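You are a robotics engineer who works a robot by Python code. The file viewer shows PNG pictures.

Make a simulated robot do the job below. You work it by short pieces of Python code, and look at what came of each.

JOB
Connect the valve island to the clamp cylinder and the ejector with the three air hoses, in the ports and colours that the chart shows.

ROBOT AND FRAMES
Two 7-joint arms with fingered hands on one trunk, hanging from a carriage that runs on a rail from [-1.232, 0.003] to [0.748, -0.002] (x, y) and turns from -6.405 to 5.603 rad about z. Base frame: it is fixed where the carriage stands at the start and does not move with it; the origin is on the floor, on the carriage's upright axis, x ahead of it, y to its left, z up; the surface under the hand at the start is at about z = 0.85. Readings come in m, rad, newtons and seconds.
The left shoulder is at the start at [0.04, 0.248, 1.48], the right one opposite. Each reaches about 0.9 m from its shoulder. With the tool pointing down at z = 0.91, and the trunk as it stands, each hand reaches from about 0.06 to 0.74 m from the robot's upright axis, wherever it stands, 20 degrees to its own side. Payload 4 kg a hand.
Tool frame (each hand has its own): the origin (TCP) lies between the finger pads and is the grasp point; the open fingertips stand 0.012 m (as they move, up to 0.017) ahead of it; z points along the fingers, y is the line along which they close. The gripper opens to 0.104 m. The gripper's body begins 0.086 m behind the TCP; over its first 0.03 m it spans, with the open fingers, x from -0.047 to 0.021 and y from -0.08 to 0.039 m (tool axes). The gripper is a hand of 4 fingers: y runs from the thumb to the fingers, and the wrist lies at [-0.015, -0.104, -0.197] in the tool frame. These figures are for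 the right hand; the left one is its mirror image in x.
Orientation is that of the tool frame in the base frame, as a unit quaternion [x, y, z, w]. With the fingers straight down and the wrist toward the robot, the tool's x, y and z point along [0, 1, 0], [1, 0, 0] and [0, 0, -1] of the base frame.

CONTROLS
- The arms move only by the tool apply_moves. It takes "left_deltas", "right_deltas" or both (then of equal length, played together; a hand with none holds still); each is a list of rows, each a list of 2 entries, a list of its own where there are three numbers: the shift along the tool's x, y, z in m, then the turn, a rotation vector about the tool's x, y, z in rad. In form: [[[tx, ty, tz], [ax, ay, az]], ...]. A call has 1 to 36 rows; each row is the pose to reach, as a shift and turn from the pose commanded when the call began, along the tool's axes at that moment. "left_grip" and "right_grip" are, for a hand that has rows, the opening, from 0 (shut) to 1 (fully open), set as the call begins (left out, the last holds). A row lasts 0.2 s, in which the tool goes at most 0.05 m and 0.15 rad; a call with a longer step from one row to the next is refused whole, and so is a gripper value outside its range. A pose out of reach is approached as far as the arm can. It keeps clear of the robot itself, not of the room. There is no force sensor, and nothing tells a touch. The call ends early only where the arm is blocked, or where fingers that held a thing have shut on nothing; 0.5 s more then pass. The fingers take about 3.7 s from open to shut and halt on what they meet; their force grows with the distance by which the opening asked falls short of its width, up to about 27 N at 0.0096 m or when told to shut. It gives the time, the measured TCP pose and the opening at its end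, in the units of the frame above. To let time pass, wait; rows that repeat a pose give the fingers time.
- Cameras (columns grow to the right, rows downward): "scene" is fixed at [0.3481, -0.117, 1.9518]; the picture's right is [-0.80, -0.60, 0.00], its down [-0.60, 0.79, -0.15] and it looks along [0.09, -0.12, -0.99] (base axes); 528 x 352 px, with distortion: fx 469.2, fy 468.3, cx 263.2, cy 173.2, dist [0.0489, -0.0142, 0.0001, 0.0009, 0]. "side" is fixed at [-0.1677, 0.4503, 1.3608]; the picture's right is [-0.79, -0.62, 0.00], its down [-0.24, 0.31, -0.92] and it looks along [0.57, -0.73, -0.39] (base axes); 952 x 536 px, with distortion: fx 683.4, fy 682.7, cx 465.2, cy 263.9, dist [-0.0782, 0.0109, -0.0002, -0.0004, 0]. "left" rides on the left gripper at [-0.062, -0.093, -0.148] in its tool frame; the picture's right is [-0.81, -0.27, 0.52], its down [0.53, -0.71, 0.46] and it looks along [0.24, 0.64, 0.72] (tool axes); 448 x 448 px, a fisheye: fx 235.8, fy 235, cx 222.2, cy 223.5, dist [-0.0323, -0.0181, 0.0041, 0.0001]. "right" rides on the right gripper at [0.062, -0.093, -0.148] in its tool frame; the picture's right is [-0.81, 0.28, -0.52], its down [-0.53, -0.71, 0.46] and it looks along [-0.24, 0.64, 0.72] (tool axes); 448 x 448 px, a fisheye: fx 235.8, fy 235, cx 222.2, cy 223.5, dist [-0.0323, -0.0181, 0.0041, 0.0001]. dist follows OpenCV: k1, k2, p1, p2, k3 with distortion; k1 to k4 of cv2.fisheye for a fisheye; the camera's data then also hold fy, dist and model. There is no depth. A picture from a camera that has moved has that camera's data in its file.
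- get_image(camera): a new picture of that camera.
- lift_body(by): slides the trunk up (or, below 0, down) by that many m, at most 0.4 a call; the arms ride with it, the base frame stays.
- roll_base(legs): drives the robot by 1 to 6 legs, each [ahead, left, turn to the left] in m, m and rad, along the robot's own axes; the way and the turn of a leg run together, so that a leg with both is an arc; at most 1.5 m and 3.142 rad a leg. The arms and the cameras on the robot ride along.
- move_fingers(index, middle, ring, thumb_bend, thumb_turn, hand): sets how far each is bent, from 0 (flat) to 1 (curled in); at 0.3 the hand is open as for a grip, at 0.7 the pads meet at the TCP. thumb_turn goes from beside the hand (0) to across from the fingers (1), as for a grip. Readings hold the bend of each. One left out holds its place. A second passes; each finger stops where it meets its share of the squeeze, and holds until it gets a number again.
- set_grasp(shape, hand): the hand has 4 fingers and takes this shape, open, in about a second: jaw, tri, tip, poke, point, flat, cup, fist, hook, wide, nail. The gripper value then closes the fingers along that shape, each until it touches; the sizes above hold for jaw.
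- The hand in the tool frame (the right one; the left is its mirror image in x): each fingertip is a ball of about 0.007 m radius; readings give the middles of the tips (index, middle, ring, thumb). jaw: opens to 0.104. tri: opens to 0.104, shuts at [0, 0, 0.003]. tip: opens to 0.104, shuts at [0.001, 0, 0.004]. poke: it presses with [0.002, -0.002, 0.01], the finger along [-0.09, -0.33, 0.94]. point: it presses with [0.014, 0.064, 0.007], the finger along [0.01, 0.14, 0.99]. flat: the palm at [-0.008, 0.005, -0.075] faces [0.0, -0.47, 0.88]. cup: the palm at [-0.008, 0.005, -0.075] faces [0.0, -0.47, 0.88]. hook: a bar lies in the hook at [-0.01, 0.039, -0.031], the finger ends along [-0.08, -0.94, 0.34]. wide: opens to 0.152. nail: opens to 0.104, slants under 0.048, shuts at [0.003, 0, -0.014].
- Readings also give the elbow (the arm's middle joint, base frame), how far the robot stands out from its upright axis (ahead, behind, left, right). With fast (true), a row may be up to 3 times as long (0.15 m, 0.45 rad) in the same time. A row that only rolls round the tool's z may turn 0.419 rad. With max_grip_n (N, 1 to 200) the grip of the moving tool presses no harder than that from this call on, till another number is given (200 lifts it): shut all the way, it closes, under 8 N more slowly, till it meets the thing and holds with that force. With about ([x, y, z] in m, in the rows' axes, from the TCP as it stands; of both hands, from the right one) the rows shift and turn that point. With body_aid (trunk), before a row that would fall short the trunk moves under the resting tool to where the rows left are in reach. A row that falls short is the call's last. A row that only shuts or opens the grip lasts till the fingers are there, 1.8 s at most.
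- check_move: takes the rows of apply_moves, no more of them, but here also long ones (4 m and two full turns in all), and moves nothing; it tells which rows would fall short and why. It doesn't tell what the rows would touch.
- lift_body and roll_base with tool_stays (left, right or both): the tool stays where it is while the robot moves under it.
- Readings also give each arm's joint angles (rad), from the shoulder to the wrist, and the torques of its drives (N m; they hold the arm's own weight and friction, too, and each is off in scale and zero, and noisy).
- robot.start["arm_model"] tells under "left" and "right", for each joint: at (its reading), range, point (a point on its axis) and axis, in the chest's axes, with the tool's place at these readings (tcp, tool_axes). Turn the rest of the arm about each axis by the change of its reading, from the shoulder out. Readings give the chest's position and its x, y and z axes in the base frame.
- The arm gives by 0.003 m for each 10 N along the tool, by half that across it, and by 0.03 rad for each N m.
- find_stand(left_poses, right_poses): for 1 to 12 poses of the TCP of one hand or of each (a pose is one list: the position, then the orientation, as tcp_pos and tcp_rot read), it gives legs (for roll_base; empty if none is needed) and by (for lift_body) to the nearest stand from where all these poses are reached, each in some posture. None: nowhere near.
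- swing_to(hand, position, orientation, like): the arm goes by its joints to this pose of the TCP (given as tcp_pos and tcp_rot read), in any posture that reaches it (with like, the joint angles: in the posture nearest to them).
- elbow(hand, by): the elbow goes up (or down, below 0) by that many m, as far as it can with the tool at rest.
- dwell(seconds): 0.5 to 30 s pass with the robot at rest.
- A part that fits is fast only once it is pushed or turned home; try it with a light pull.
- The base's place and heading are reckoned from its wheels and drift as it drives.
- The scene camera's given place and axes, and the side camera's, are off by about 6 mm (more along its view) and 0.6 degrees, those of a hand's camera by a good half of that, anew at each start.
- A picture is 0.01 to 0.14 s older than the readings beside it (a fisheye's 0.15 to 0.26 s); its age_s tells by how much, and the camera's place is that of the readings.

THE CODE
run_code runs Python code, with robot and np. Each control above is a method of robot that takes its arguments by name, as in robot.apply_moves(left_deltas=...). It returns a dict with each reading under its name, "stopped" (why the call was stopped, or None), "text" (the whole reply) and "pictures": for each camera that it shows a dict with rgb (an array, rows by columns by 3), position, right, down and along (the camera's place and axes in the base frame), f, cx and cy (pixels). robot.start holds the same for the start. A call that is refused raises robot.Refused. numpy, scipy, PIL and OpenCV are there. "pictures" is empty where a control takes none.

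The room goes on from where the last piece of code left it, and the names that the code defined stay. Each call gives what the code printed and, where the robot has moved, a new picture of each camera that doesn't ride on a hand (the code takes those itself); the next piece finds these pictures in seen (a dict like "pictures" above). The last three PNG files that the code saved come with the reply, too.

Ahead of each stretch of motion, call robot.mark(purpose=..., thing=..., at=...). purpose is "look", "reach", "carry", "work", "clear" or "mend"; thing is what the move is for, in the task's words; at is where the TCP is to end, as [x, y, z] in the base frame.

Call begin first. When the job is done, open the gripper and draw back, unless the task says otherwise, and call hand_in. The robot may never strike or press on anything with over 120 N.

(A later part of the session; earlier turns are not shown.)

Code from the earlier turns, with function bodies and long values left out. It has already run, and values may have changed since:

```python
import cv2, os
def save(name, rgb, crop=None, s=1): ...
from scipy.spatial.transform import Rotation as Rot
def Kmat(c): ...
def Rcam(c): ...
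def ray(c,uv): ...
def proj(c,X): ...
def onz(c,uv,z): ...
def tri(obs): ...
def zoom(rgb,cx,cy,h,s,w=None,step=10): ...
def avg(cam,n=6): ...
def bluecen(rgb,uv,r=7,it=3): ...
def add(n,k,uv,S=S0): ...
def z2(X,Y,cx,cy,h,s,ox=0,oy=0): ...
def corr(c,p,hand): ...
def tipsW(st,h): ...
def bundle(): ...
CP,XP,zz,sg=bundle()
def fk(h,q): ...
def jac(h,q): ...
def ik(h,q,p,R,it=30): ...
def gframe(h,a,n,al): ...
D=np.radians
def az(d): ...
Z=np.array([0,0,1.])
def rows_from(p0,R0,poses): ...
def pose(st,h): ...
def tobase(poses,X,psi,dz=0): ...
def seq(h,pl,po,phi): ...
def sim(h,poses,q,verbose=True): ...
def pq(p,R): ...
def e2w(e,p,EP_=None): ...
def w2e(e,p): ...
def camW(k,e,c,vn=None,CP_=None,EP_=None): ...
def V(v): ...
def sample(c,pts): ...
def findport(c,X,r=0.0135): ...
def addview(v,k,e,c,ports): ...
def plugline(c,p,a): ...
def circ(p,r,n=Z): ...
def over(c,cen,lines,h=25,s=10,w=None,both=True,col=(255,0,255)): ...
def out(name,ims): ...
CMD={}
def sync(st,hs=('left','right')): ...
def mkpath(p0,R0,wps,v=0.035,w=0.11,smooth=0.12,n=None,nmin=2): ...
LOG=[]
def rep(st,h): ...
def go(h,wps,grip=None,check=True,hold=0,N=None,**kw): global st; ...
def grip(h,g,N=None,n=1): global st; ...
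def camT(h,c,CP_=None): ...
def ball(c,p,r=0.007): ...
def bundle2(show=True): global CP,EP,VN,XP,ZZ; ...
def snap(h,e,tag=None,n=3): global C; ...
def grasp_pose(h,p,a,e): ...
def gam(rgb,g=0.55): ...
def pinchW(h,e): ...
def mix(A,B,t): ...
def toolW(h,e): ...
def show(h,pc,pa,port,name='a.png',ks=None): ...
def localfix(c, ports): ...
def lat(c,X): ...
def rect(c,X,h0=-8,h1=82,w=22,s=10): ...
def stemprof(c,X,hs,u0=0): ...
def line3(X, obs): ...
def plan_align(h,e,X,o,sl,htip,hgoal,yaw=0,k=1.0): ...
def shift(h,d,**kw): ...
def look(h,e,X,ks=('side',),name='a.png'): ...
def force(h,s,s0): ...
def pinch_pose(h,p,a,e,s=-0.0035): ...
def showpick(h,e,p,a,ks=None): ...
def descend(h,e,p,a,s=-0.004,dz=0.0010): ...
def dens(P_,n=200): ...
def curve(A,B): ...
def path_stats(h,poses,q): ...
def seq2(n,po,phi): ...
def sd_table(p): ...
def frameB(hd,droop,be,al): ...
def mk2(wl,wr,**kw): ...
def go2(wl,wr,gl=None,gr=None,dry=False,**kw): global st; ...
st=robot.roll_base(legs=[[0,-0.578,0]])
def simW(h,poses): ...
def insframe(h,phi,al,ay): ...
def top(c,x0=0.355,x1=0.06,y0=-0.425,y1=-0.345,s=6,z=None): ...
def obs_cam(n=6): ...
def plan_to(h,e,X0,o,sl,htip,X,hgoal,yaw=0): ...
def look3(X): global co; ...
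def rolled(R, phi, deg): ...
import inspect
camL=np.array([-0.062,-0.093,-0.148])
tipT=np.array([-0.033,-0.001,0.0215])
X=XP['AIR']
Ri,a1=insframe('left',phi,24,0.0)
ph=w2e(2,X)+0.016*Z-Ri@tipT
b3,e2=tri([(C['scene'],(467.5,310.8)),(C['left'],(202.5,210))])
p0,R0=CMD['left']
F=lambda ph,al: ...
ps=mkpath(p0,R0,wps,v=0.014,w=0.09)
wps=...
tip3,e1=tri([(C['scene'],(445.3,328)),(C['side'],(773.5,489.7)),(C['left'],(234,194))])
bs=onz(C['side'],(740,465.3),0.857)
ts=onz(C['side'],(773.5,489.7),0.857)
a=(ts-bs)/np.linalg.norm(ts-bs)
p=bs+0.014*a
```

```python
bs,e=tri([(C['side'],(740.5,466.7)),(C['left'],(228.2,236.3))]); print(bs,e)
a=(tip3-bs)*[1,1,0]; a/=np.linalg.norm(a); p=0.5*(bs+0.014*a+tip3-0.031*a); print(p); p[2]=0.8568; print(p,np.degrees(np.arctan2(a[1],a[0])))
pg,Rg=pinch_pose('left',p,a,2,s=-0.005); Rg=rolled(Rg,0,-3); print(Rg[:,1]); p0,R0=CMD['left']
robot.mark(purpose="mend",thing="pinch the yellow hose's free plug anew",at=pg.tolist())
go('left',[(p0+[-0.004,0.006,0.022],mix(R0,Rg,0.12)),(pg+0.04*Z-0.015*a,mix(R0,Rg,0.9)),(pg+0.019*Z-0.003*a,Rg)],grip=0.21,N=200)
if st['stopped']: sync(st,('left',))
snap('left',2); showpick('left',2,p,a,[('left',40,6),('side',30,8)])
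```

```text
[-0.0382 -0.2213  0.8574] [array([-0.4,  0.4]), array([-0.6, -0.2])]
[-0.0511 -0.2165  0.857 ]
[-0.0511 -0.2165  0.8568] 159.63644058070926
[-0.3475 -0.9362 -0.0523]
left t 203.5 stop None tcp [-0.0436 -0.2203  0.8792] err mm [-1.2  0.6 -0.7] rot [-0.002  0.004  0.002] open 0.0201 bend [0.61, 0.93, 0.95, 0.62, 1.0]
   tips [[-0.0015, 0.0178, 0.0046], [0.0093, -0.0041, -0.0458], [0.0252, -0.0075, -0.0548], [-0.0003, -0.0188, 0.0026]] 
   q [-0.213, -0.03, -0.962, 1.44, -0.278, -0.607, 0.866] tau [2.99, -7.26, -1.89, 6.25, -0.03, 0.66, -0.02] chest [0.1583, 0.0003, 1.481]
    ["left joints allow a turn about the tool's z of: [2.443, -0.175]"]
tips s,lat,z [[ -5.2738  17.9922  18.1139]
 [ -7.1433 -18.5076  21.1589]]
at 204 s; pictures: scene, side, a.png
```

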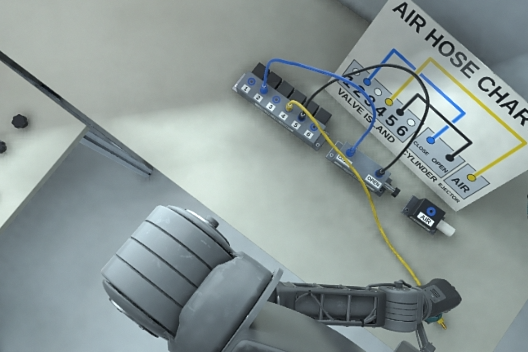

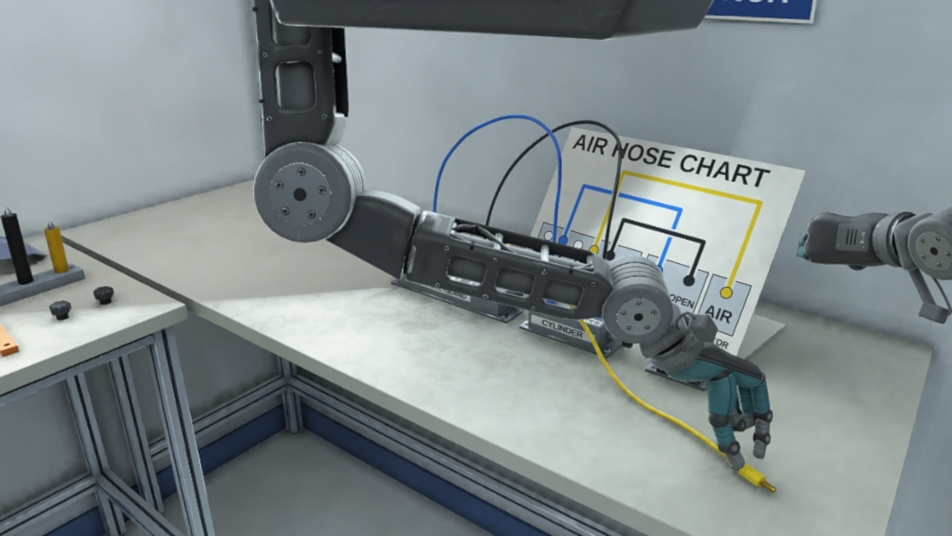

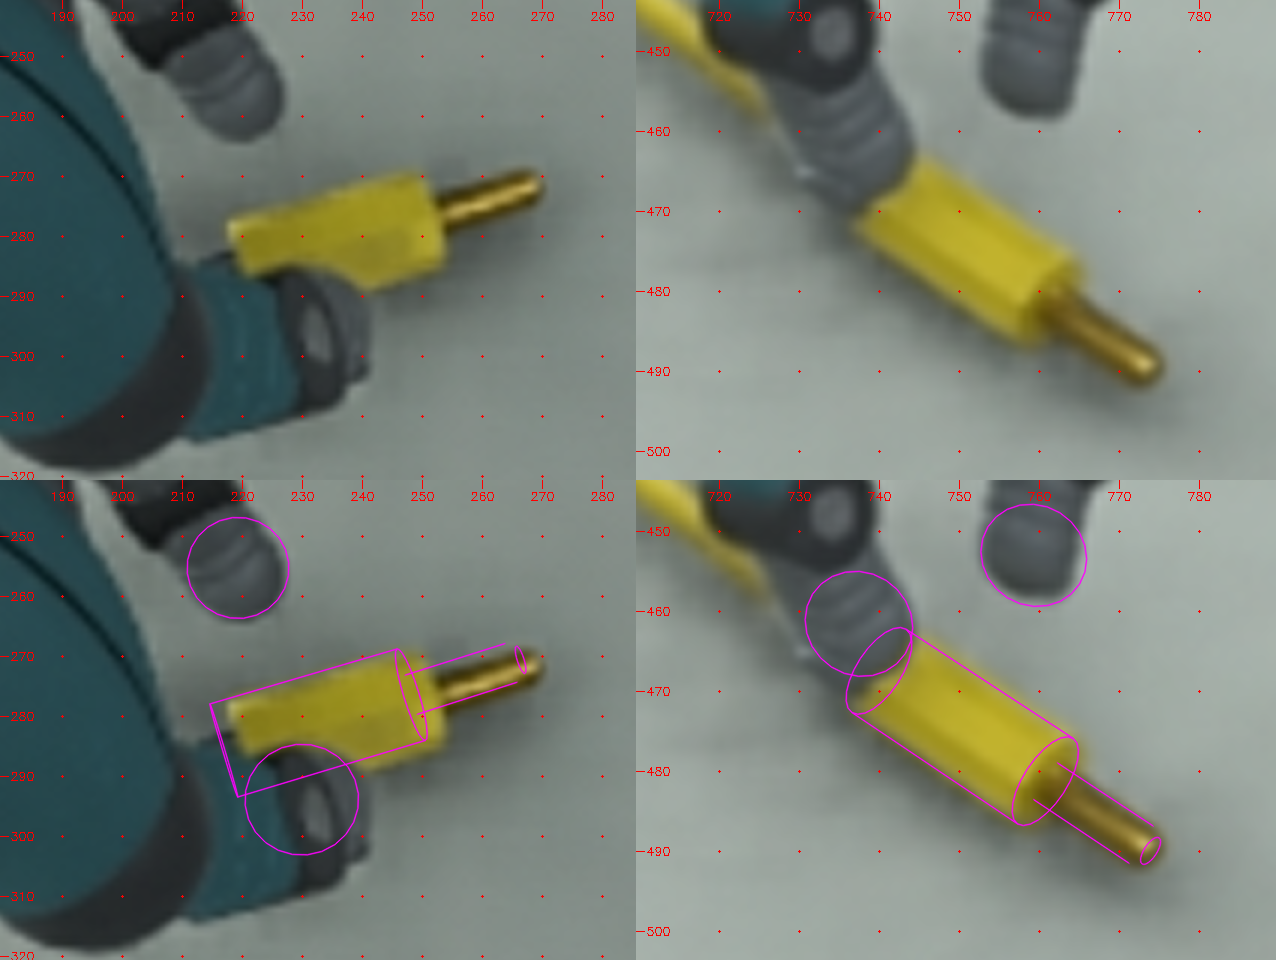

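```python
S0=st
d=p+np.array([0,0.0005,0])-0.0045*a+0.0008*Z-pinchW('left',2); print(d*1000); p0,R0=CMD['left']
go('left',[(p0+d,R0)],v=0.008); print(force('left',st,S0), tipsW(st,'left')[[0,3],2])
snap('left',2); showpick('left',2,p,a,[('left',40,6),('side',30,8)])
```

```text
[ -1.6915   0.8529 -18.8364]
left t 204.7 stop None tcp [-0.0449 -0.221   0.8624] err mm [-0.8 -1.   1.3] rot [-0.002  0.006 -0.002] open 0.0202 bend [0.62, 0.93, 0.95, 0.62, 1.0]
   tips [[-0.0004, 0.017, 0.0033], [0.0093, -0.0041, -0.0458], [0.0252, -0.0075, -0.0548], [-0.0003, -0.0188, 0.0026]] 
   q [-0.166, -0.024, -1.002, 1.367, -0.304, -0.567, 0.953] tau [1.86, -6.88, -1.47, 5.71, -0.3, 0.19, -0.09] chest [0.1582, 0.0002, 1.4811]
    ["left joints allow a turn about the tool's z of: [2.269, -0.175]"]
[2.482  0.6919 0.2959] [0.8588 0.8611]
tips s,lat,z [[ -5.7932  18.3275   2.0338]
 [ -6.2422 -17.4025   4.337 ]]
at 205 s; pictures: scene, side, a.png
```

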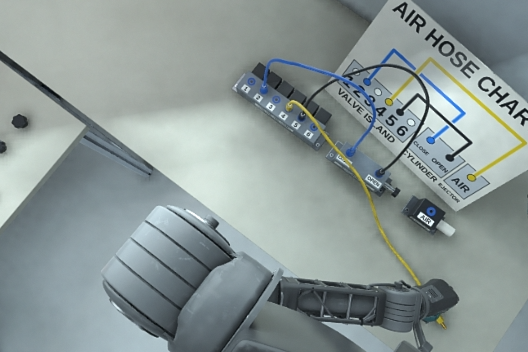

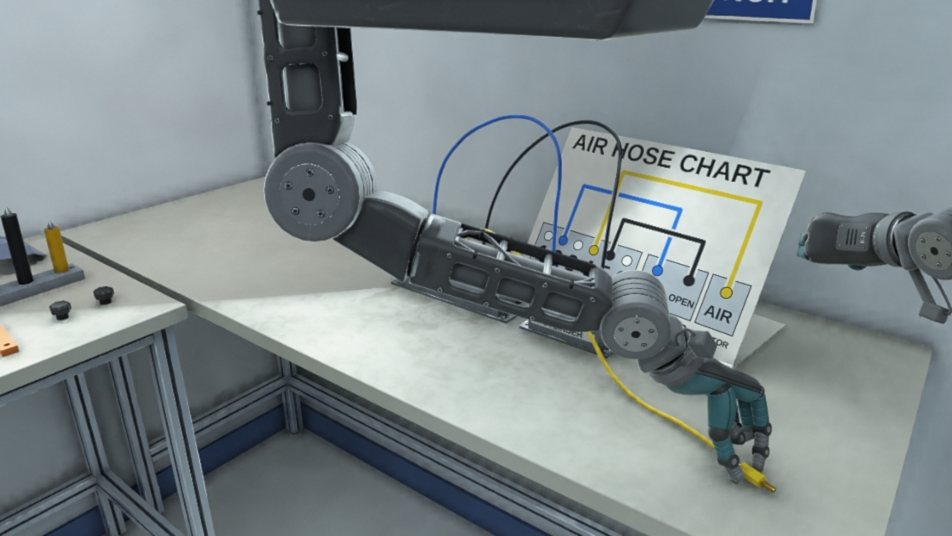

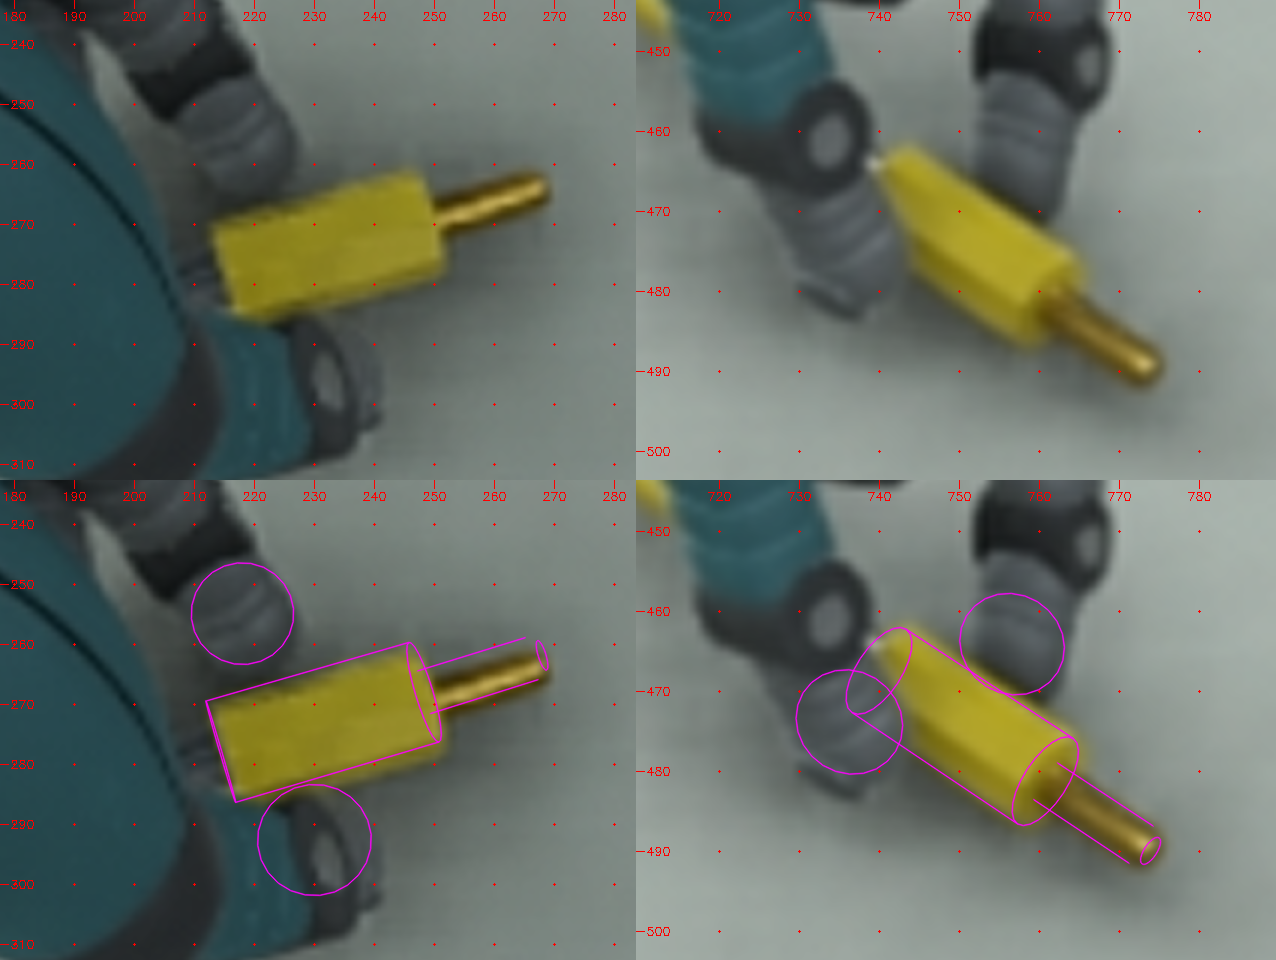

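```python
co=obs_cam()
from scipy.optimize import minimize
NS=31
def rodE(x,A,ta,B,tb,L,lam,wb=1.0):
    v=x.reshape(-1,3); nr=np.linalg.norm(v,axis=1,keepdims=True); t=v/nr; ds=L/NS
    P=A+ds*np.cumsum(t,0); d=np.diff(t,axis=0); g=np.zeros_like(t)
    E=0.5*(d**2).sum()/ds; g[1:]+=d/ds; g[:-1]-=d/ds
    E+=((t[0]-ta)**2).sum()/ds+wb*((t[-1]-tb)**2).sum()/ds; g[0]+=2*(t[0]-ta)/ds; g[-1]+=wb*2*(t[-1]-tb)/ds
    gP=np.zeros_like(P); w=ds/lam**3; E+=w*(P[:,2]-0.9).sum(); gP[:,2]+=w
    pen=np.minimum(P[:,2]-0.853,0); E+=0.5*2e4*(pen**2).sum(); gP[:,2]+=2e4*pen
    k=2e5; E+=0.5*k*((P[-1]-B)**2).sum(); gP[-1]+=k*(P[-1]-B)
    g+=ds*np.cumsum(gP[::-1],0)[::-1]; g=(g-t*(g*t).sum(1,keepdims=True))/nr
    E+=10*((nr-1)**2).sum(); g+=20*(nr-1)*t
    return E,g.ravel()
def rod(x,A,B,tb,L,lam,wb=1.0):
    r=minimize(rodE,x.ravel()+1e-3*np.random.randn(x.size),args=(A,Z,B,tb,L,lam,wb),jac=True,method='L-BFGS-B',options=dict(maxiter=4000,maxfun=8000,ftol=1e-13,gtol=1e-5,maxcor=30))
    t=r.x.reshape(-1,3); t/=np.linalg.norm(t,axis=1,keepdims=True); P=np.vstack([A,A+L/NS*np.cumsum(t,0)])
    return t,P,2*np.cross(tb,t[-1])/(L/NS),2e5*(P[-1]-B)
A4=XP['4']+0.035*Z; B=p-0.021*a
ims={k:np.ascontiguousarray(cv2.resize(c['rgb'],None,fx=3,fy=3,interpolation=cv2.INTER_CUBIC)) for k,c in [('scene',C['scene']),('right',co),('side',C['side'])]}
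for (L,lam),col in zip([(0.6,0.09),(0.6,0.13),(0.62,0.13),(0.62,0.18)],[(255,0,0),(0,255,0),(255,0,255),(0,255,255)]):
    x=np.tile((B-A4)/np.linalg.norm(B-A4),(NS,1)); x[:3]=Z
    t,P,M,Fo=rod(x,A4,B,a,L,lam); print(L,lam,P[:,2].max(),M,Fo)
    for k,c in [('scene',C['scene']),('right',co),('side',C['side'])]:
        for q in proj(c,P): cv2.circle(ims[k],tuple(np.round(q*3+1).astype(int).tolist()),2,col,-1)
out('a.png',[ims['scene'][240:1000,780:1400],ims['right'][0:400,450:950]]); out('b.png',[ims['side'][600:1500,1300:2400]])
```

```text
obs shift [-0.16   -0.2791] 0.998
0.6 0.09 0.9659231297530606 [1.0741 2.8938 0.1794] [  -6.9478    2.5934 -116.7292]
0.6 0.13 0.978418169655034 [0.7605 2.049  0.4453] [ 65.3478 -20.2975 -61.8645]
0.62 0.13 0.990417256729501 [ 0.6686  1.8014 -0.5973] [-37.1239  10.8697 -50.417 ]
0.62 0.18 1.007122670542842 [-0.376  -1.013   0.2474] [  8.9459  -2.4209 -21.3395]
Traceback (most recent call last):
  File "code96", line 26, in <module>
    out('a.png',[ims['scene'][240:1000,780:1400],ims['right'][0:400,450:950]]); out('b.png',[ims['side'][600:1500,1300:2400]])
    ~~~^^^^^^^^^^^^^^^^^^^^^^^^^^^^^^^^^^^^^^^^^^^^^^^^^^^^^^^^^^^^^^^^^^^^^^^
  File "code9", line 95, in out
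    def out(name,ims): Image.fromarray(np.hstack(ims)).save(name)
                                       ~~~~~~~~~^^^^^
ValueError: all the input array dimensions except for the concatenation axis must match exactly, but along dimension 0, the array at index 0 has size 760 and the array at index 1 has size 400
at 205 s; pictures: none, as the robot has not moved
```

```python
out('a.png',[ims['scene'][240:1000,780:1400],cv2.resize(ims['right'][0:380,450:950],None,fx=2,fy=2)]); out('b.png',[ims['side'][900:1500,1500:2400]])
```

```text
at 205 s; pictures: a.png, b.png
```

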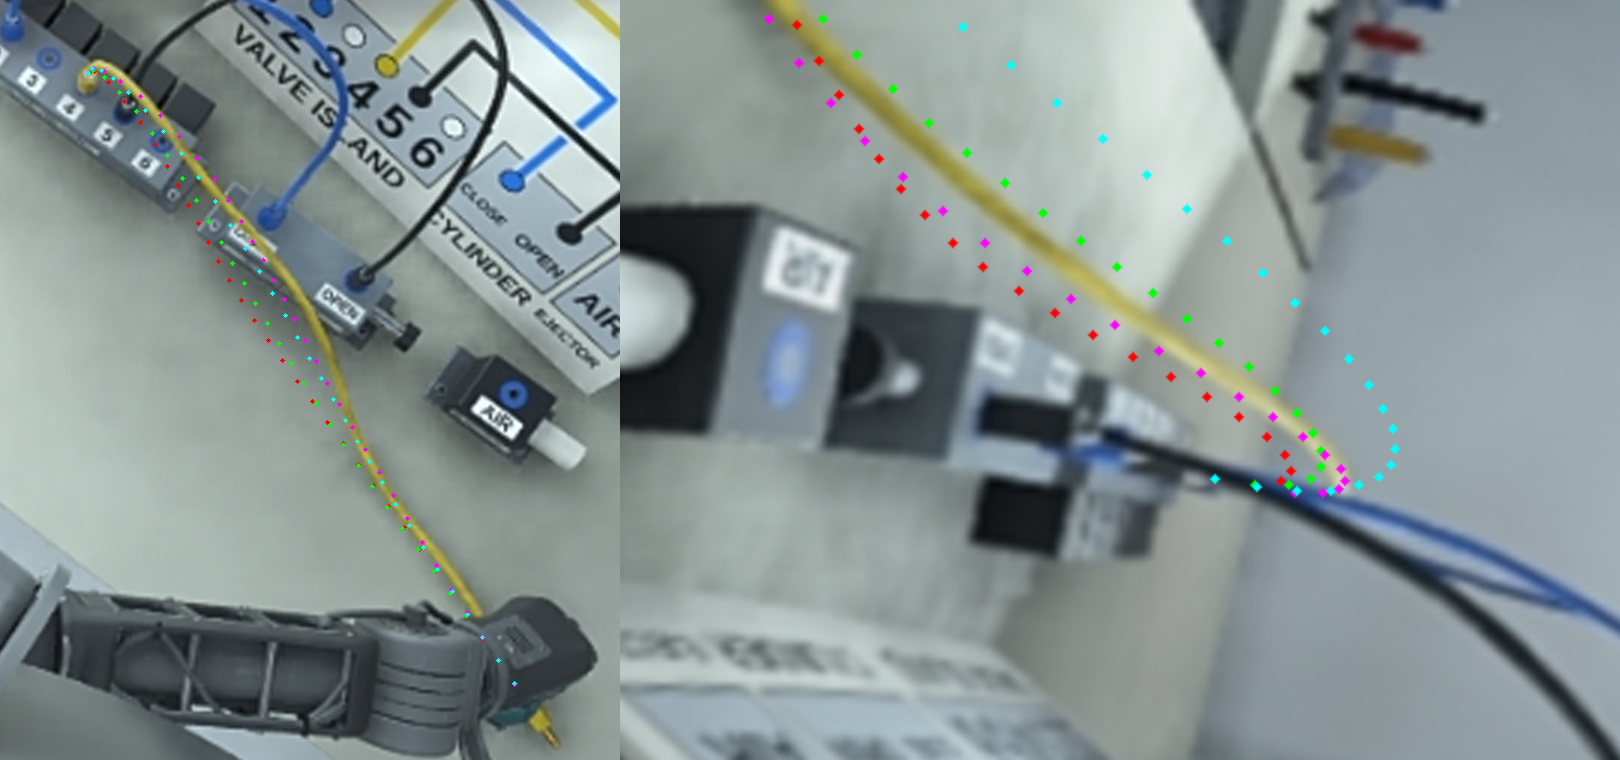

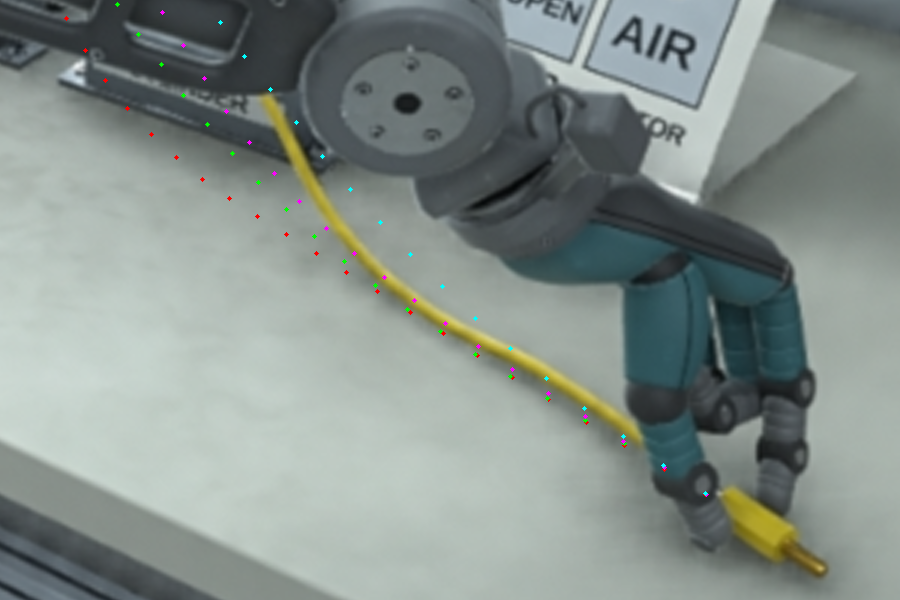

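```python
aT=np.array([-np.cos(D(25)),0,np.sin(D(25))]); ferT=tipT-0.052*aT
def runpath(ps,x,L=0.62,lam=0.14,A=A4,step=2):
    for i,(q,R) in enumerate(ps):
        x,P,M,Fo=rod(x,A,q+R@ferT,R@aT,L,lam)
        Mp=R.T@(M+np.cross(R@ferT,Fo))
        if i%step==0 or i==len(ps)-1: print(i,np.round(q,3),'mid',np.round(P[16],3),'M tool',np.round(Mp,1),'F',np.round(R.T@Fo))
    return x,P
def init(B,bow):
    s=np.linspace(0,1,NS+1)[:,None]; P=A4+(B-A4)*s+np.sin(np.pi*s)*[0,bow,0]; x=np.diff(P,axis=0); x/=np.linalg.norm(x,axis=1,keepdims=True); x[:3]=Z; return x
pf,Rf=LOG[74][1]
ps=mkpath(pf,Rf,[(pf+0.045*Z+[0.004,0,0],Rf),(np.array([0.06,-0.335,1.0]),mix(Rf,Ri,.5)),(np.array([0.088,-0.378,1.01]),mix(Rf,Ri,.92)),(ph+0.02*Z,Ri),(ph-0.03*Z,Ri)],v=0.028,w=0.095)
for lam in (0.12,0.145):
    print('failed path',lam); x,P=runpath(ps,init(pf+Rf@ferT,0.08),lam=lam)
```

```text
failed path 0.12
0 [ 0.029 -0.309  0.873] mid [ 0.328 -0.232  0.868] M tool [-1.8 -4.6 -3.9] F [  0. -17.  84.]
2 [ 0.034 -0.311  0.91 ] mid [ 0.327 -0.237  0.863] M tool [ -1.9 -10.4  -4. ] F [ 13. -19. 124.]
4 [ 0.039 -0.315  0.93 ] mid [ 0.325 -0.246  0.859] M tool [ -2.5 -14.   -5.3] F [ -0. -27. 146.]
6 [ 0.045 -0.32   0.948] mid [ 0.321 -0.257  0.856] M tool [ -3.1 -16.8  -6.9] F [-23. -34. 161.]
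8 [ 0.05  -0.325  0.966] mid [ 0.314 -0.27   0.854] M tool [ -3.8 -19.2  -8.4] F [-51. -39. 170.]
10 [ 0.055 -0.33   0.984] mid [ 0.307 -0.279  0.862] M tool [ -4.6 -20.2 -10.1] F [-84. -38. 167.]
12 [ 0.061 -0.337  0.998] mid [ 0.303 -0.283  0.877] M tool [ -5.5 -19.9 -12. ] F [-116.  -32.  154.]
14 [ 0.067 -0.346  1.003] mid [ 0.302 -0.284  0.889] M tool [ -6.6 -18.1 -14.3] F [-144.  -21.  137.]
16 [ 0.073 -0.356  1.005] mid [ 0.304 -0.262  0.918] M tool [ -8.4 -11.2 -18.1] F [-166.   -8.  113.]
18 [ 0.08  -0.366  1.007] mid [ 0.297 -0.233  0.966] M tool [ -8.5   0.7 -18.1] F [-171.    6.   88.]
20 [ 0.086 -0.376  1.006] mid [ 0.283 -0.23   0.985] M tool [ -7.4   7.5 -15.6] F [-170.   19.   74.]
22 [ 0.092 -0.385  0.973] mid [ 0.276 -0.231  0.967] M tool [ -6.2  11.5 -12.9] F [-172.   28.   65.]
24 [ 0.094 -0.387  0.929] mid [ 0.281 -0.23   0.943] M tool [ -5.9  11.6 -12.2] F [-173.   31.   63.]
25 [ 0.094 -0.387  0.92 ] mid [ 0.282 -0.23   0.938] M tool [ -5.9  11.5 -12.2] F [-174.   31.   64.]
failed path 0.145
0 [ 0.029 -0.309  0.873] mid [ 0.322 -0.234  0.894] M tool [-1.8 -4.5 -3.9] F [ -5. -17.  75.]
2 [ 0.034 -0.311  0.91 ] mid [ 0.325 -0.235  0.888] M tool [-1.9 -8.9 -4.2] F [  2. -19. 101.]
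4 [ 0.039 -0.315  0.93 ] mid [ 0.329 -0.232  0.904] M tool [-2.7 -9.8 -5.9] F [-18. -25. 105.]
6 [ 0.045 -0.32   0.948] mid [ 0.331 -0.23   0.924] M tool [-3.6 -9.9 -7.8] F [-42. -28. 104.]
8 [ 0.05  -0.325  0.966] mid [ 0.333 -0.226  0.957] M tool [-4.4 -8.6 -9.6] F [-66. -27.  96.]
10 [ 0.055 -0.33   0.984] mid [ 0.335 -0.23   1.027] M tool [-4.5 -4.1 -9.8] F [-87. -18.  77.]
12 [ 0.061 -0.337  0.998] mid [ 0.297 -0.516  1.058] M tool [ 1.7 -9.6  3.9] F [-77.  13.  74.]
14 [ 0.067 -0.346  1.003] mid [ 0.302 -0.509  1.088] M tool [ 1.2 -8.8  2.8] F [-82.  16.  63.]
16 [ 0.073 -0.356  1.005] mid [ 0.306 -0.497  1.112] M tool [ 0.5 -8.2  1.4] F [-86.  19.  53.]
18 [ 0.08  -0.366  1.007] mid [ 0.309 -0.479  1.134] M tool [-0.3 -7.4 -0.3] F [-90.  23.  43.]
20 [ 0.086 -0.376  1.006] mid [ 0.311 -0.449  1.152] M tool [-1.1 -5.9 -2.1] F [-93.  29.  34.]
22 [ 0.092 -0.385  0.973] mid [ 0.302 -0.394  1.151] M tool [-1.8 -2.4 -3.4] F [-98.  36.  28.]
24 [ 0.094 -0.387  0.929] mid [ 0.287 -0.374  1.129] M tool [-1.6 -0.9 -3. ] F [-102.   38.   28.]
25 [ 0.094 -0.387  0.92 ] mid [ 0.284 -0.373  1.125] M tool [-1.6 -0.8 -2.9] F [-102.   38.   28.]
at 205 s; pictures: none, as the robot has not moved
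```

```python
def minrot(u,v):
    c=np.cross(u,v); s=np.linalg.norm(c); return Rot.from_rotvec(c/max(s,1e-9)*np.arctan2(s,u@v)).as_matrix()
def carrywps(p0,R0,bias,hend=0.016):
    W=[(p0+[0.003,-0.003,0.03],R0)]
    for pos,th_,t,b in [((-0.03,-0.26,0.945),18,0.2,0.6),((-0.005,-0.32,0.975),42,0.45,1),((0.035,-0.372,0.98),66,0.72,1),((0.078,-0.39,0.972),84,0.93,0.5)]:
        pos=np.array(pos); c=(A4-pos)*[1,1,0]; c/=np.linalg.norm(c); d=c*np.cos(D(th_))+Z*np.sin(D(th_))+np.tan(D(bias*b))*np.cross(c,Z); d/=np.linalg.norm(d)
        Rm=mix(R0,Ri,t); W.append((pos,minrot(-Rm@aT,d)@Rm))
    return W+[(w2e(2,X)+hend*Z-Ri@tipT,Ri)]
p0,R0=CMD['left']
for bias in (0,8):
  for lam in (0.115,0.13):
    ps=mkpath(p0,R0,carrywps(p0,R0,bias),v=0.028,w=0.095); print('bias',bias,'lam',lam,len(ps)); x,P=runpath(ps,init(p0+R0@ferT,-0.015),lam=lam,step=3)
```

```text
bias 0 lam 0.115 23
0 [-0.043 -0.222  0.871] mid [ 0.238 -0.354  0.866] M tool [ 0.5 -4.5  1.5] F [-2.  8. 90.]
3 [-0.035 -0.242  0.919] mid [ 0.239 -0.366  0.86 ] M tool [  0.3 -14.    0.9] F [  1.  -1. 151.]
6 [-0.025 -0.271  0.95 ] mid [ 0.239 -0.378  0.855] M tool [ -0.9 -19.7  -1.8] F [-36. -24. 178.]
9 [-0.011 -0.304  0.967] mid [ 0.241 -0.402  0.855] M tool [ -2.5 -22.6  -5.7] F [-85. -45. 180.]
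12 [ 0.007 -0.335  0.976] mid [ 0.249 -0.444  0.872] M tool [ -3.5 -22.9  -8. ] F [-133.  -46.  158.]
15 [ 0.029 -0.363  0.979] mid [ 0.26  -0.485  0.892] M tool [ -4.  -22.5  -8.8] F [-171.  -31.  130.]
18 [ 0.059 -0.382  0.976] mid [ 0.27  -0.525  0.917] M tool [ -2.6 -22.8  -5.6] F [-190.   -0.  103.]
21 [ 0.09  -0.388  0.955] mid [ 0.273 -0.546  0.926] M tool [ -0.7 -22.5  -1.2] F [-196.   26.   77.]
22 [ 0.094 -0.387  0.95 ] mid [ 0.273 -0.547  0.925] M tool [ -0.4 -22.3  -0.6] F [-196.   29.   74.]
bias 0 lam 0.13 23
0 [-0.043 -0.222  0.871] mid [ 0.242 -0.337  0.881] M tool [ 0.3 -4.2  0.8] F [-5.  6. 77.]
3 [-0.035 -0.242  0.919] mid [ 0.242 -0.356  0.867] M tool [  0.2 -13.1   0.6] F [ -4.  -1. 131.]
6 [-0.025 -0.271  0.95 ] mid [ 0.239 -0.407  0.89 ] M tool [  0.  -15.9   0.2] F [-43. -13. 134.]
9 [-0.011 -0.304  0.967] mid [ 0.245 -0.452  0.918] M tool [ -0.4 -17.   -0.9] F [-80. -20. 123.]
12 [ 0.007 -0.335  0.976] mid [ 0.256 -0.49   0.954] M tool [ -0.5 -16.9  -1.2] F [-108.  -16.  103.]
15 [ 0.029 -0.363  0.979] mid [ 0.269 -0.519  0.995] M tool [ -0.6 -15.8  -1.2] F [-125.   -3.   81.]
18 [ 0.059 -0.382  0.976] mid [ 0.28  -0.536  1.027] M tool [ -0.5 -14.6  -1. ] F [-133.   16.   62.]
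21 [ 0.09  -0.388  0.955] mid [ 0.284 -0.543  1.035] M tool [ -0.3 -13.7  -0.3] F [-137.   34.   46.]
22 [ 0.094 -0.387  0.95 ] mid [ 0.284 -0.543  1.034] M tool [ -0.3 -13.6  -0.1] F [-137.   37.   44.]
bias 8 lam 0.115 23
0 [-0.043 -0.222  0.871] mid [ 0.238 -0.354  0.866] M tool [ 0.5 -4.5  1.5] F [-2.  8. 89.]
3 [-0.036 -0.242  0.918] mid [ 0.238 -0.369  0.86 ] M tool [  0.3 -13.8   1. ] F [  5.   2. 150.]
6 [-0.025 -0.271  0.95 ] mid [ 0.238 -0.385  0.855] M tool [ -0.7 -19.8  -1.4] F [-29. -16. 181.]
9 [-0.011 -0.305  0.968] mid [ 0.239 -0.419  0.86 ] M tool [ -1.8 -22.7  -3.9] F [-76. -29. 186.]
12 [ 0.008 -0.337  0.977] mid [ 0.247 -0.463  0.879] M tool [ -2.3 -23.5  -5.1] F [-121.  -28.  168.]
15 [ 0.032 -0.366  0.979] mid [ 0.258 -0.502  0.899] M tool [ -2.5 -23.5  -5.3] F [-156.  -14.  143.]
18 [ 0.063 -0.384  0.975] mid [ 0.268 -0.533  0.918] M tool [ -1.7 -23.3  -3.4] F [-180.    8.  113.]
21 [ 0.09  -0.388  0.955] mid [ 0.273 -0.546  0.925] M tool [ -0.6 -22.5  -1. ] F [-195.   27.   79.]
22 [ 0.094 -0.387  0.95 ] mid [ 0.273 -0.547  0.925] M tool [ -0.4 -22.3  -0.6] F [-196.   29.   74.]
bias 8 lam 0.13 23
0 [-0.043 -0.222  0.871] mid [ 0.242 -0.337  0.881] M tool [ 0.3 -4.1  0.8] F [-5.  6. 76.]
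3 [-0.036 -0.242  0.918] mid [ 0.241 -0.36   0.867] M tool [  0.2 -12.9   0.6] F [  1.   1. 130.]
6 [-0.025 -0.271  0.95 ] mid [ 0.237 -0.415  0.894] M tool [  0.2 -15.5   0.5] F [-37.  -6. 134.]
9 [-0.011 -0.305  0.968] mid [ 0.244 -0.462  0.924] M tool [ -0.1 -16.7  -0. ] F [-71.  -8. 126.]
12 [ 0.008 -0.337  0.977] mid [ 0.255 -0.499  0.957] M tool [ -0.2 -16.7  -0.4] F [-97.  -4. 110.]
15 [ 0.032 -0.366  0.979] mid [ 0.268 -0.527  0.99 ] M tool [ -0.4 -16.1  -0.8] F [-115.    6.   91.]
18 [ 0.063 -0.384  0.975] mid [ 0.28  -0.543  1.017] M tool [ -0.5 -15.2  -0.7] F [-126.   21.   70.]
21 [ 0.09  -0.388  0.955] mid [ 0.284 -0.544  1.033] M tool [ -0.3 -13.9  -0.2] F [-136.   35.   47.]
22 [ 0.094 -0.387  0.95 ] mid [ 0.284 -0.543  1.034] M tool [ -0.3 -13.6  -0.1] F [-137.   37.   44.]
at 205 s; pictures: none, as the robot has not moved
```

```python
ims={k:np.ascontiguousarray(cv2.resize(c['rgb'],None,fx=3,fy=3,interpolation=cv2.INTER_CUBIC)) for k,c in [('scene',C['scene']),('right',co),('side',C['side'])]}
def arch(A,B,lean):
    s=np.linspace(0,np.pi,NS)[:,None]; c=(B-A)/np.linalg.norm(B-A); up=Z*np.cos(D(lean))+np.array([0,-1,0])*np.sin(D(lean)); return np.cos(s)*up+np.sin(s)*c
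AR={}
for nm,n0,n1 in [('B','2','CLOSE'),('K','5','OPEN'),('Y','4','AIR')]:
    for lam,col in zip((0.12,0.13,0.14,0.15),[(255,0,0),(0,255,0),(255,0,255),(0,255,255)]):
        A=XP[n0]+0.035*Z; B=XP[n1]+0.035*Z; t,P,M,Fo=rod(arch(A,B,20),A,B,-Z,0.62,lam); AR[nm,lam]=P; print(nm,lam,np.round(P[15:17].mean(0),3),np.round(M,1))
        if nm!='Y':
            for k,c in [('scene',C['scene']),('right',co),('side',C['side'])]:
                for q in proj(c,P): cv2.circle(ims[k],tuple(np.round(q*3+1).astype(int).tolist()),2,col,-1)
out('a.png',[ims['scene'][60:660,720:1400],ims['right'][100:700,550:1100],ims['side'][300:900,1250:1950]])
```

```text
B 0.12 [ 0.44  -0.591  0.916] [20.1 -0.9  0. ]
B 0.13 [ 0.439 -0.596  0.987] [15.3 -1.6  0. ]
B 0.14 [ 0.439 -0.565  1.078] [ 9.8 -2.1  0. ]
B 0.15 [ 0.439 -0.392  1.173] [-0.  -2.4  0. ]
K 0.12 [ 0.346 -0.594  0.911] [20.2 -2.6  0. ]
K 0.13 [ 0.345 -0.601  0.981] [15.6 -3.   0. ]
K 0.14 [ 0.345 -0.574  1.071] [10.3 -3.2  0. ]
K 0.15 [ 0.345 -0.392  1.178] [-0.  -3.3  0. ]
Y 0.12 [ 0.294 -0.554  0.937] [16.6  8.  -0. ]
Y 0.13 [ 0.293 -0.546  1.013] [11.8  5.3 -0. ]
Y 0.14 [ 0.293 -0.46   1.109] [ 4.   3.5 -0. ]
Y 0.15 [ 0.293 -0.392  1.125] [ 0.   3.5 -0. ]
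at 205 s; pictures: a.png
```

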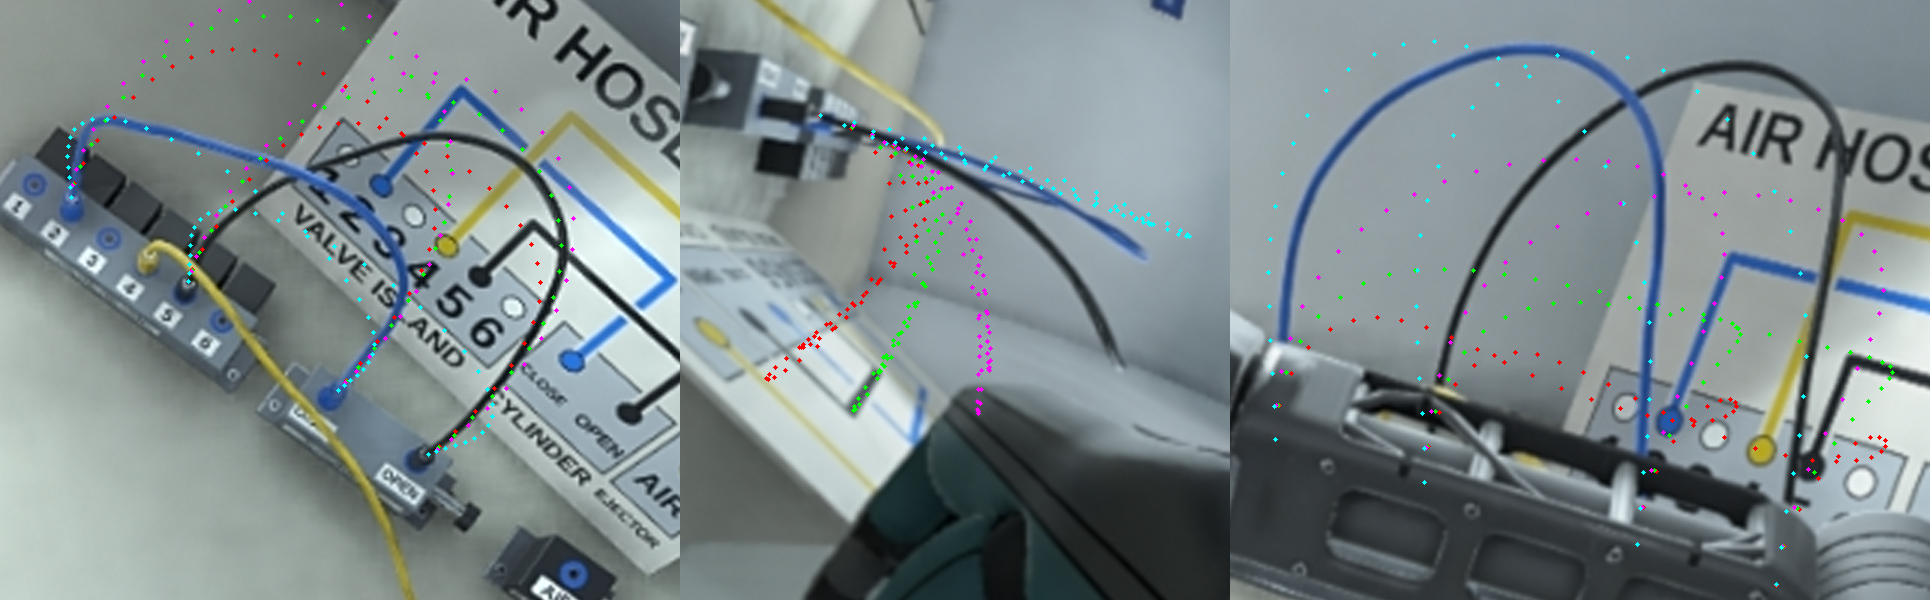

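```python
for bias in (0,4):
  for lam in (0.14,0.15):
    ps=mkpath(p0,R0,carrywps(p0,R0,bias),v=0.028,w=0.095); print('bias',bias,'lam',lam,len(ps)); x,P=runpath(ps,init(p0+R0@ferT,-0.015),lam=lam,step=3)
go('left',[(p0+[0,0.0006,-0.0006],rolled(R0,0,1.5))],grip=0,N=20,n=3,hold=2)
snap('left',2); showpick('left',2,p,a,[('left',40,6),('side',30,8)])
```

```text
bias 0 lam 0.14 23
0 [-0.043 -0.222  0.871] mid [ 0.244 -0.325  0.891] M tool [ 0.1 -4.3  0.3] F [ 3.  5. 73.]
3 [-0.035 -0.242  0.919] mid [ 0.238 -0.377  0.899] M tool [  0.6 -10.3   1.6] F [-16.   2. 109.]
6 [-0.025 -0.271  0.95 ] mid [ 0.239 -0.425  0.935] M tool [  0.8 -12.2   1.8] F [-49.  -6. 107.]
9 [-0.011 -0.304  0.967] mid [ 0.249 -0.463  0.981] M tool [  0.7 -12.4   1.6] F [-77.  -9.  94.]
12 [ 0.007 -0.335  0.976] mid [ 0.263 -0.482  1.037] M tool [  0.5 -11.    1.1] F [-95.  -4.  74.]
15 [ 0.029 -0.363  0.979] mid [ 0.279 -0.478  1.088] M tool [-0.2 -8.8 -0.3] F [-105.    6.   54.]
18 [ 0.059 -0.382  0.976] mid [ 0.291 -0.464  1.12 ] M tool [-0.8 -6.9 -1.6] F [-108.   22.   41.]
21 [ 0.09  -0.388  0.955] mid [ 0.293 -0.318  1.123] M tool [-2.5  1.9 -4.9] F [-110.   38.   31.]
22 [ 0.094 -0.387  0.95 ] mid [ 0.292 -0.312  1.119] M tool [-2.5  2.3 -4.9] F [-110.   40.   31.]
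bias 0 lam 0.15 23
0 [-0.043 -0.222  0.871] mid [ 0.243 -0.32   0.901] M tool [-0.  -4.3  0.2] F [13.  4. 69.]
3 [-0.035 -0.242  0.919] mid [ 0.237 -0.382  0.938] M tool [ 0.9 -7.3  2.1] F [-26.   3.  91.]
6 [-0.025 -0.271  0.95 ] mid [ 0.243 -0.42   0.994] M tool [ 1.1 -8.   2.5] F [-55.  -2.  85.]
9 [-0.011 -0.304  0.967] mid [ 0.26  -0.419  1.066] M tool [ 0.6 -6.   1.3] F [-75.  -4.  67.]
12 [ 0.007 -0.335  0.976] mid [ 0.278 -0.392  1.11 ] M tool [-0.5 -4.3 -1.1] F [-83.  -2.  50.]
15 [ 0.029 -0.363  0.979] mid [ 0.286 -0.392  1.128] M tool [-1.2 -3.7 -2.4] F [-87.   5.  38.]
18 [ 0.059 -0.382  0.976] mid [ 0.294 -0.396  1.141] M tool [-1.6 -3.1 -3.2] F [-89.  18.  31.]
21 [ 0.09  -0.388  0.955] mid [ 0.294 -0.386  1.142] M tool [-1.8 -1.8 -3.4] F [-90.  32.  25.]
22 [ 0.094 -0.387  0.95 ] mid [ 0.293 -0.383  1.141] M tool [-1.8 -1.6 -3.4] F [-90.  34.  24.]
bias 4 lam 0.14 23
0 [-0.043 -0.222  0.871] mid [ 0.244 -0.325  0.891] M tool [ 0.1 -4.3  0.3] F [ 3.  5. 72.]
3 [-0.035 -0.242  0.918] mid [ 0.237 -0.379  0.899] M tool [  0.6 -10.2   1.6] F [-14.   3. 109.]
6 [-0.025 -0.271  0.95 ] mid [ 0.238 -0.428  0.937] M tool [  0.8 -12.1   1.9] F [-46.  -3. 108.]
9 [-0.011 -0.305  0.967] mid [ 0.248 -0.467  0.981] M tool [  0.7 -12.3   1.6] F [-73.  -4.  95.]
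12 [ 0.007 -0.336  0.977] mid [ 0.262 -0.489  1.03 ] M tool [  0.4 -11.4   1.1] F [-90.   1.  78.]
15 [ 0.03  -0.365  0.979] mid [ 0.277 -0.495  1.073] M tool [-0.1 -9.9 -0.2] F [-100.   10.   61.]
18 [ 0.06  -0.383  0.975] mid [ 0.29  -0.49   1.104] M tool [-0.7 -8.5 -1.2] F [-105.   23.   46.]
21 [ 0.09  -0.388  0.955] mid [ 0.294 -0.443  1.133] M tool [-1.2 -4.9 -2. ] F [-110.   40.   32.]
22 [ 0.094 -0.387  0.95 ] mid [ 0.292 -0.312  1.119] M tool [-2.5  2.3 -4.9] F [-110.   40.   31.]
bias 4 lam 0.15 23
0 [-0.043 -0.222  0.871] mid [ 0.243 -0.32   0.901] M tool [-0.  -4.3  0.2] F [14.  4. 69.]
3 [-0.035 -0.242  0.918] mid [ 0.236 -0.383  0.937] M tool [ 0.8 -7.3  2. ] F [-24.   5.  90.]
6 [-0.025 -0.271  0.95 ] mid [ 0.241 -0.424  0.991] M tool [ 1.1 -8.   2.5] F [-51.   1.  85.]
9 [-0.011 -0.305  0.967] mid [ 0.256 -0.438  1.051] M tool [ 0.7 -7.   1.7] F [-70.   1.  70.]
12 [ 0.007 -0.336  0.977] mid [ 0.272 -0.433  1.096] M tool [-0.  -5.9  0.1] F [-79.   4.  55.]
15 [ 0.03  -0.365  0.979] mid [ 0.284 -0.428  1.121] M tool [-0.8 -5.1 -1.6] F [-84.  10.  43.]
18 [ 0.06  -0.383  0.975] mid [ 0.293 -0.421  1.138] M tool [-1.4 -4.1 -2.7] F [-87.  21.  34.]
21 [ 0.09  -0.388  0.955] mid [ 0.294 -0.39   1.142] M tool [-1.8 -2.  -3.4] F [-90.  33.  26.]
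22 [ 0.094 -0.387  0.95 ] mid [ 0.293 -0.383  1.141] M tool [-1.8 -1.6 -3.4] F [-90.  34.  24.]
left t 206.2 stop None tcp [-0.0456 -0.2187  0.8615] err mm [-1.5  0.7  1. ] rot [-0.004  0.002 -0.001] open 0.01 bend [0.66, 0.96, 0.99, 0.67, 1.0]
   tips [[-0.0009, 0.0123, 0.004], [0.0084, -0.0027, -0.0528], [0.0253, -0.0072, -0.0617], [-0.0001, -0.0106, 0.0017]] 
   q [-0.182, -0.026, -0.995, 1.361, -0.349, -0.538, 0.963] tau [2.3, -6.73, -1.11, 5.36, -0.21, 0.27, -0.15] chest [0.1583, 0.0002, 1.481]
    ["left joints allow a turn about the tool's z of: [2.269, -0.175]"]
tips s,lat,z [[ -3.5941  11.7961   1.2758]
 [ -5.3689 -11.06     3.4649]]
at 206 s; pictures: scene, side, a.png
```

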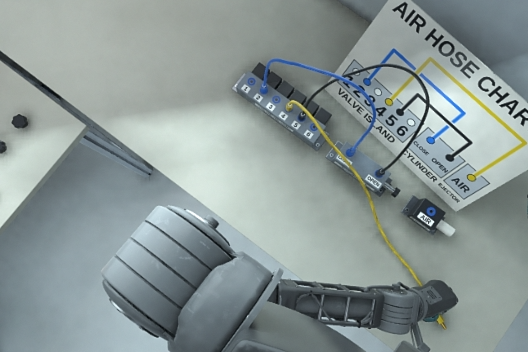

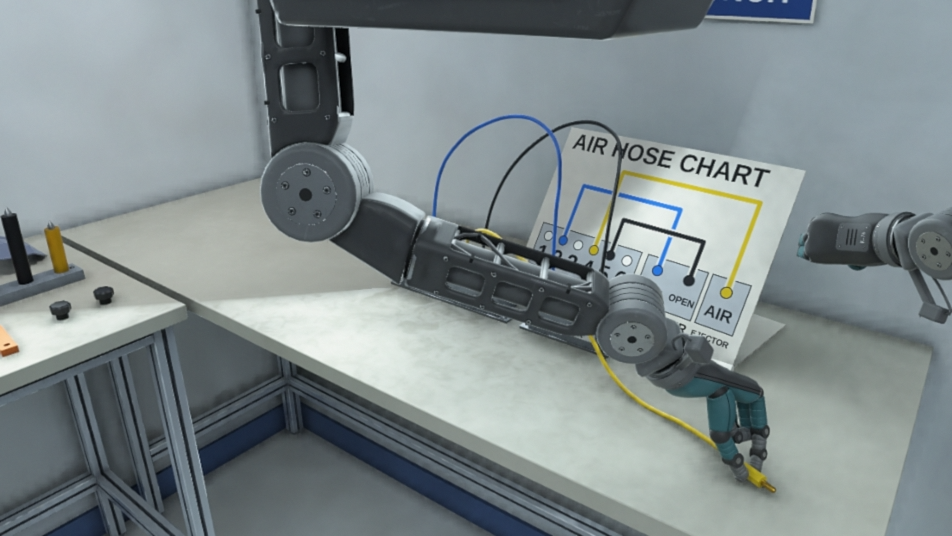

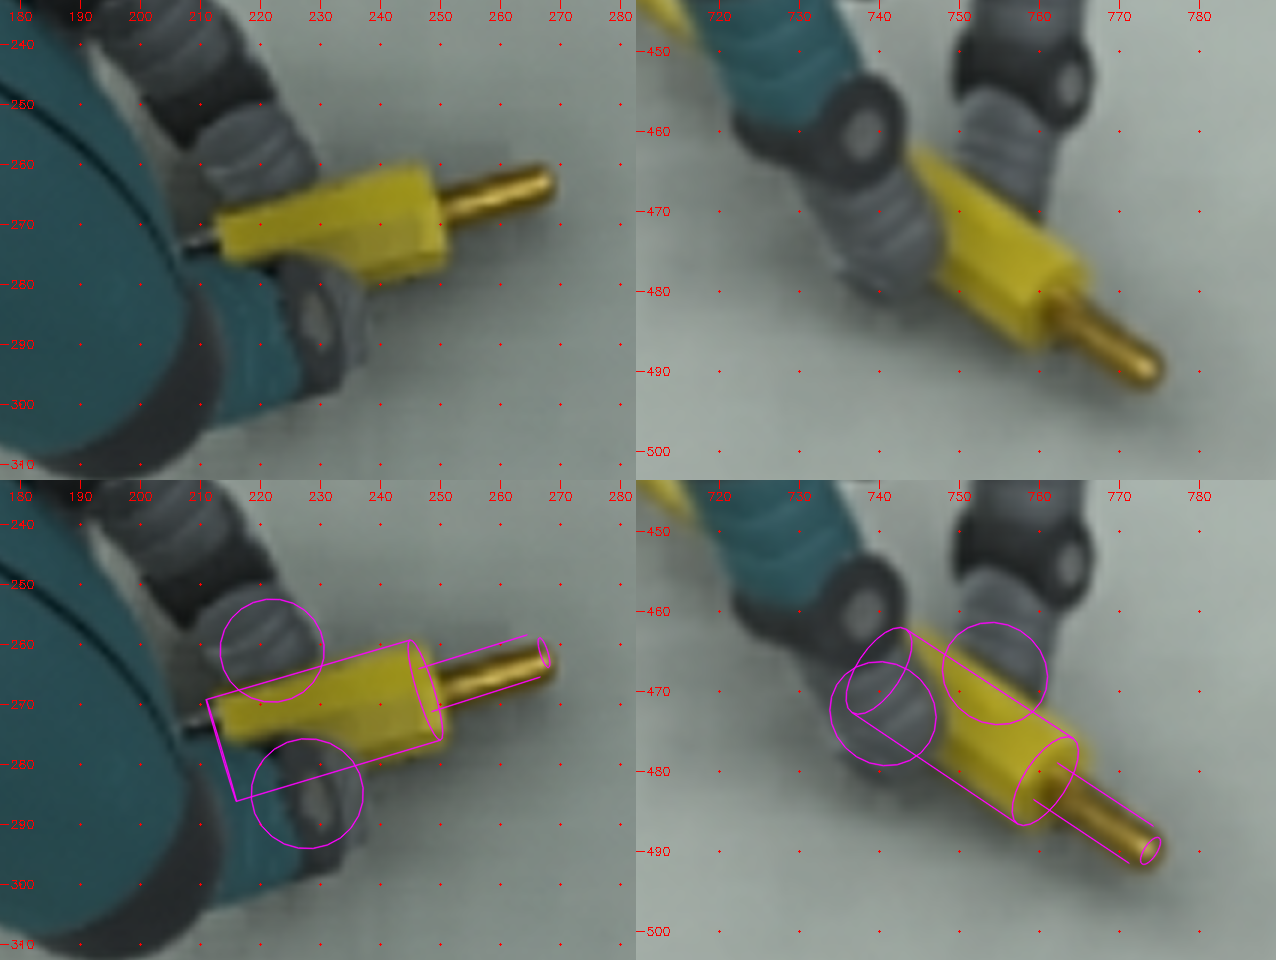

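```python
IMG0=C['left']['rgb'].copy()
p0,R0=CMD['left']; W=carrywps(p0,R0,4)
robot.mark(purpose="carry",thing="yellow hose plug to the ejector's AIR port",at=(ph-0.022*Z).tolist())
W1=W[:3]+[(np.array([0.025,-0.35,0.975]),W[3][1])]
go('left',W1,v=0.024,w=0.085)
if st['stopped']: sync(st,('left',))
snap('left',2); out('a.png',[zoom(IMG0,235,272,35,8,45),zoom(C['left']['rgb'],235,272,35,8,45)]); out('b.png',[C['left']['rgb'],C['right']['rgb']])
```

```text
left t 210.4 stop None tcp [ 0.0262 -0.3501  0.976 ] err mm [ 1.2 -0.1  1. ] rot [-0.001  0.001  0.001] open 0.0101 bend [0.66, 1.0, 1.0, 0.67, 1.0]
   tips [[-0.0009, 0.0123, 0.004], [0.0088, -0.0022, -0.0595], [0.0256, -0.0054, -0.066], [-0.0004, -0.0119, 0.0026]] 
   q [0.131, 0.045, -1.395, 1.475, -1.077, -1.143, 0.686] tau [5.79, -7.48, 1.31, 6.7, -0.92, 0.01, 0.07] chest [0.1584, 0.0003, 1.4808]
    ["left joints allow a turn about the tool's z of: [2.269, -0.524]"]
at 211 s; pictures: scene, side, a.png, b.png
```

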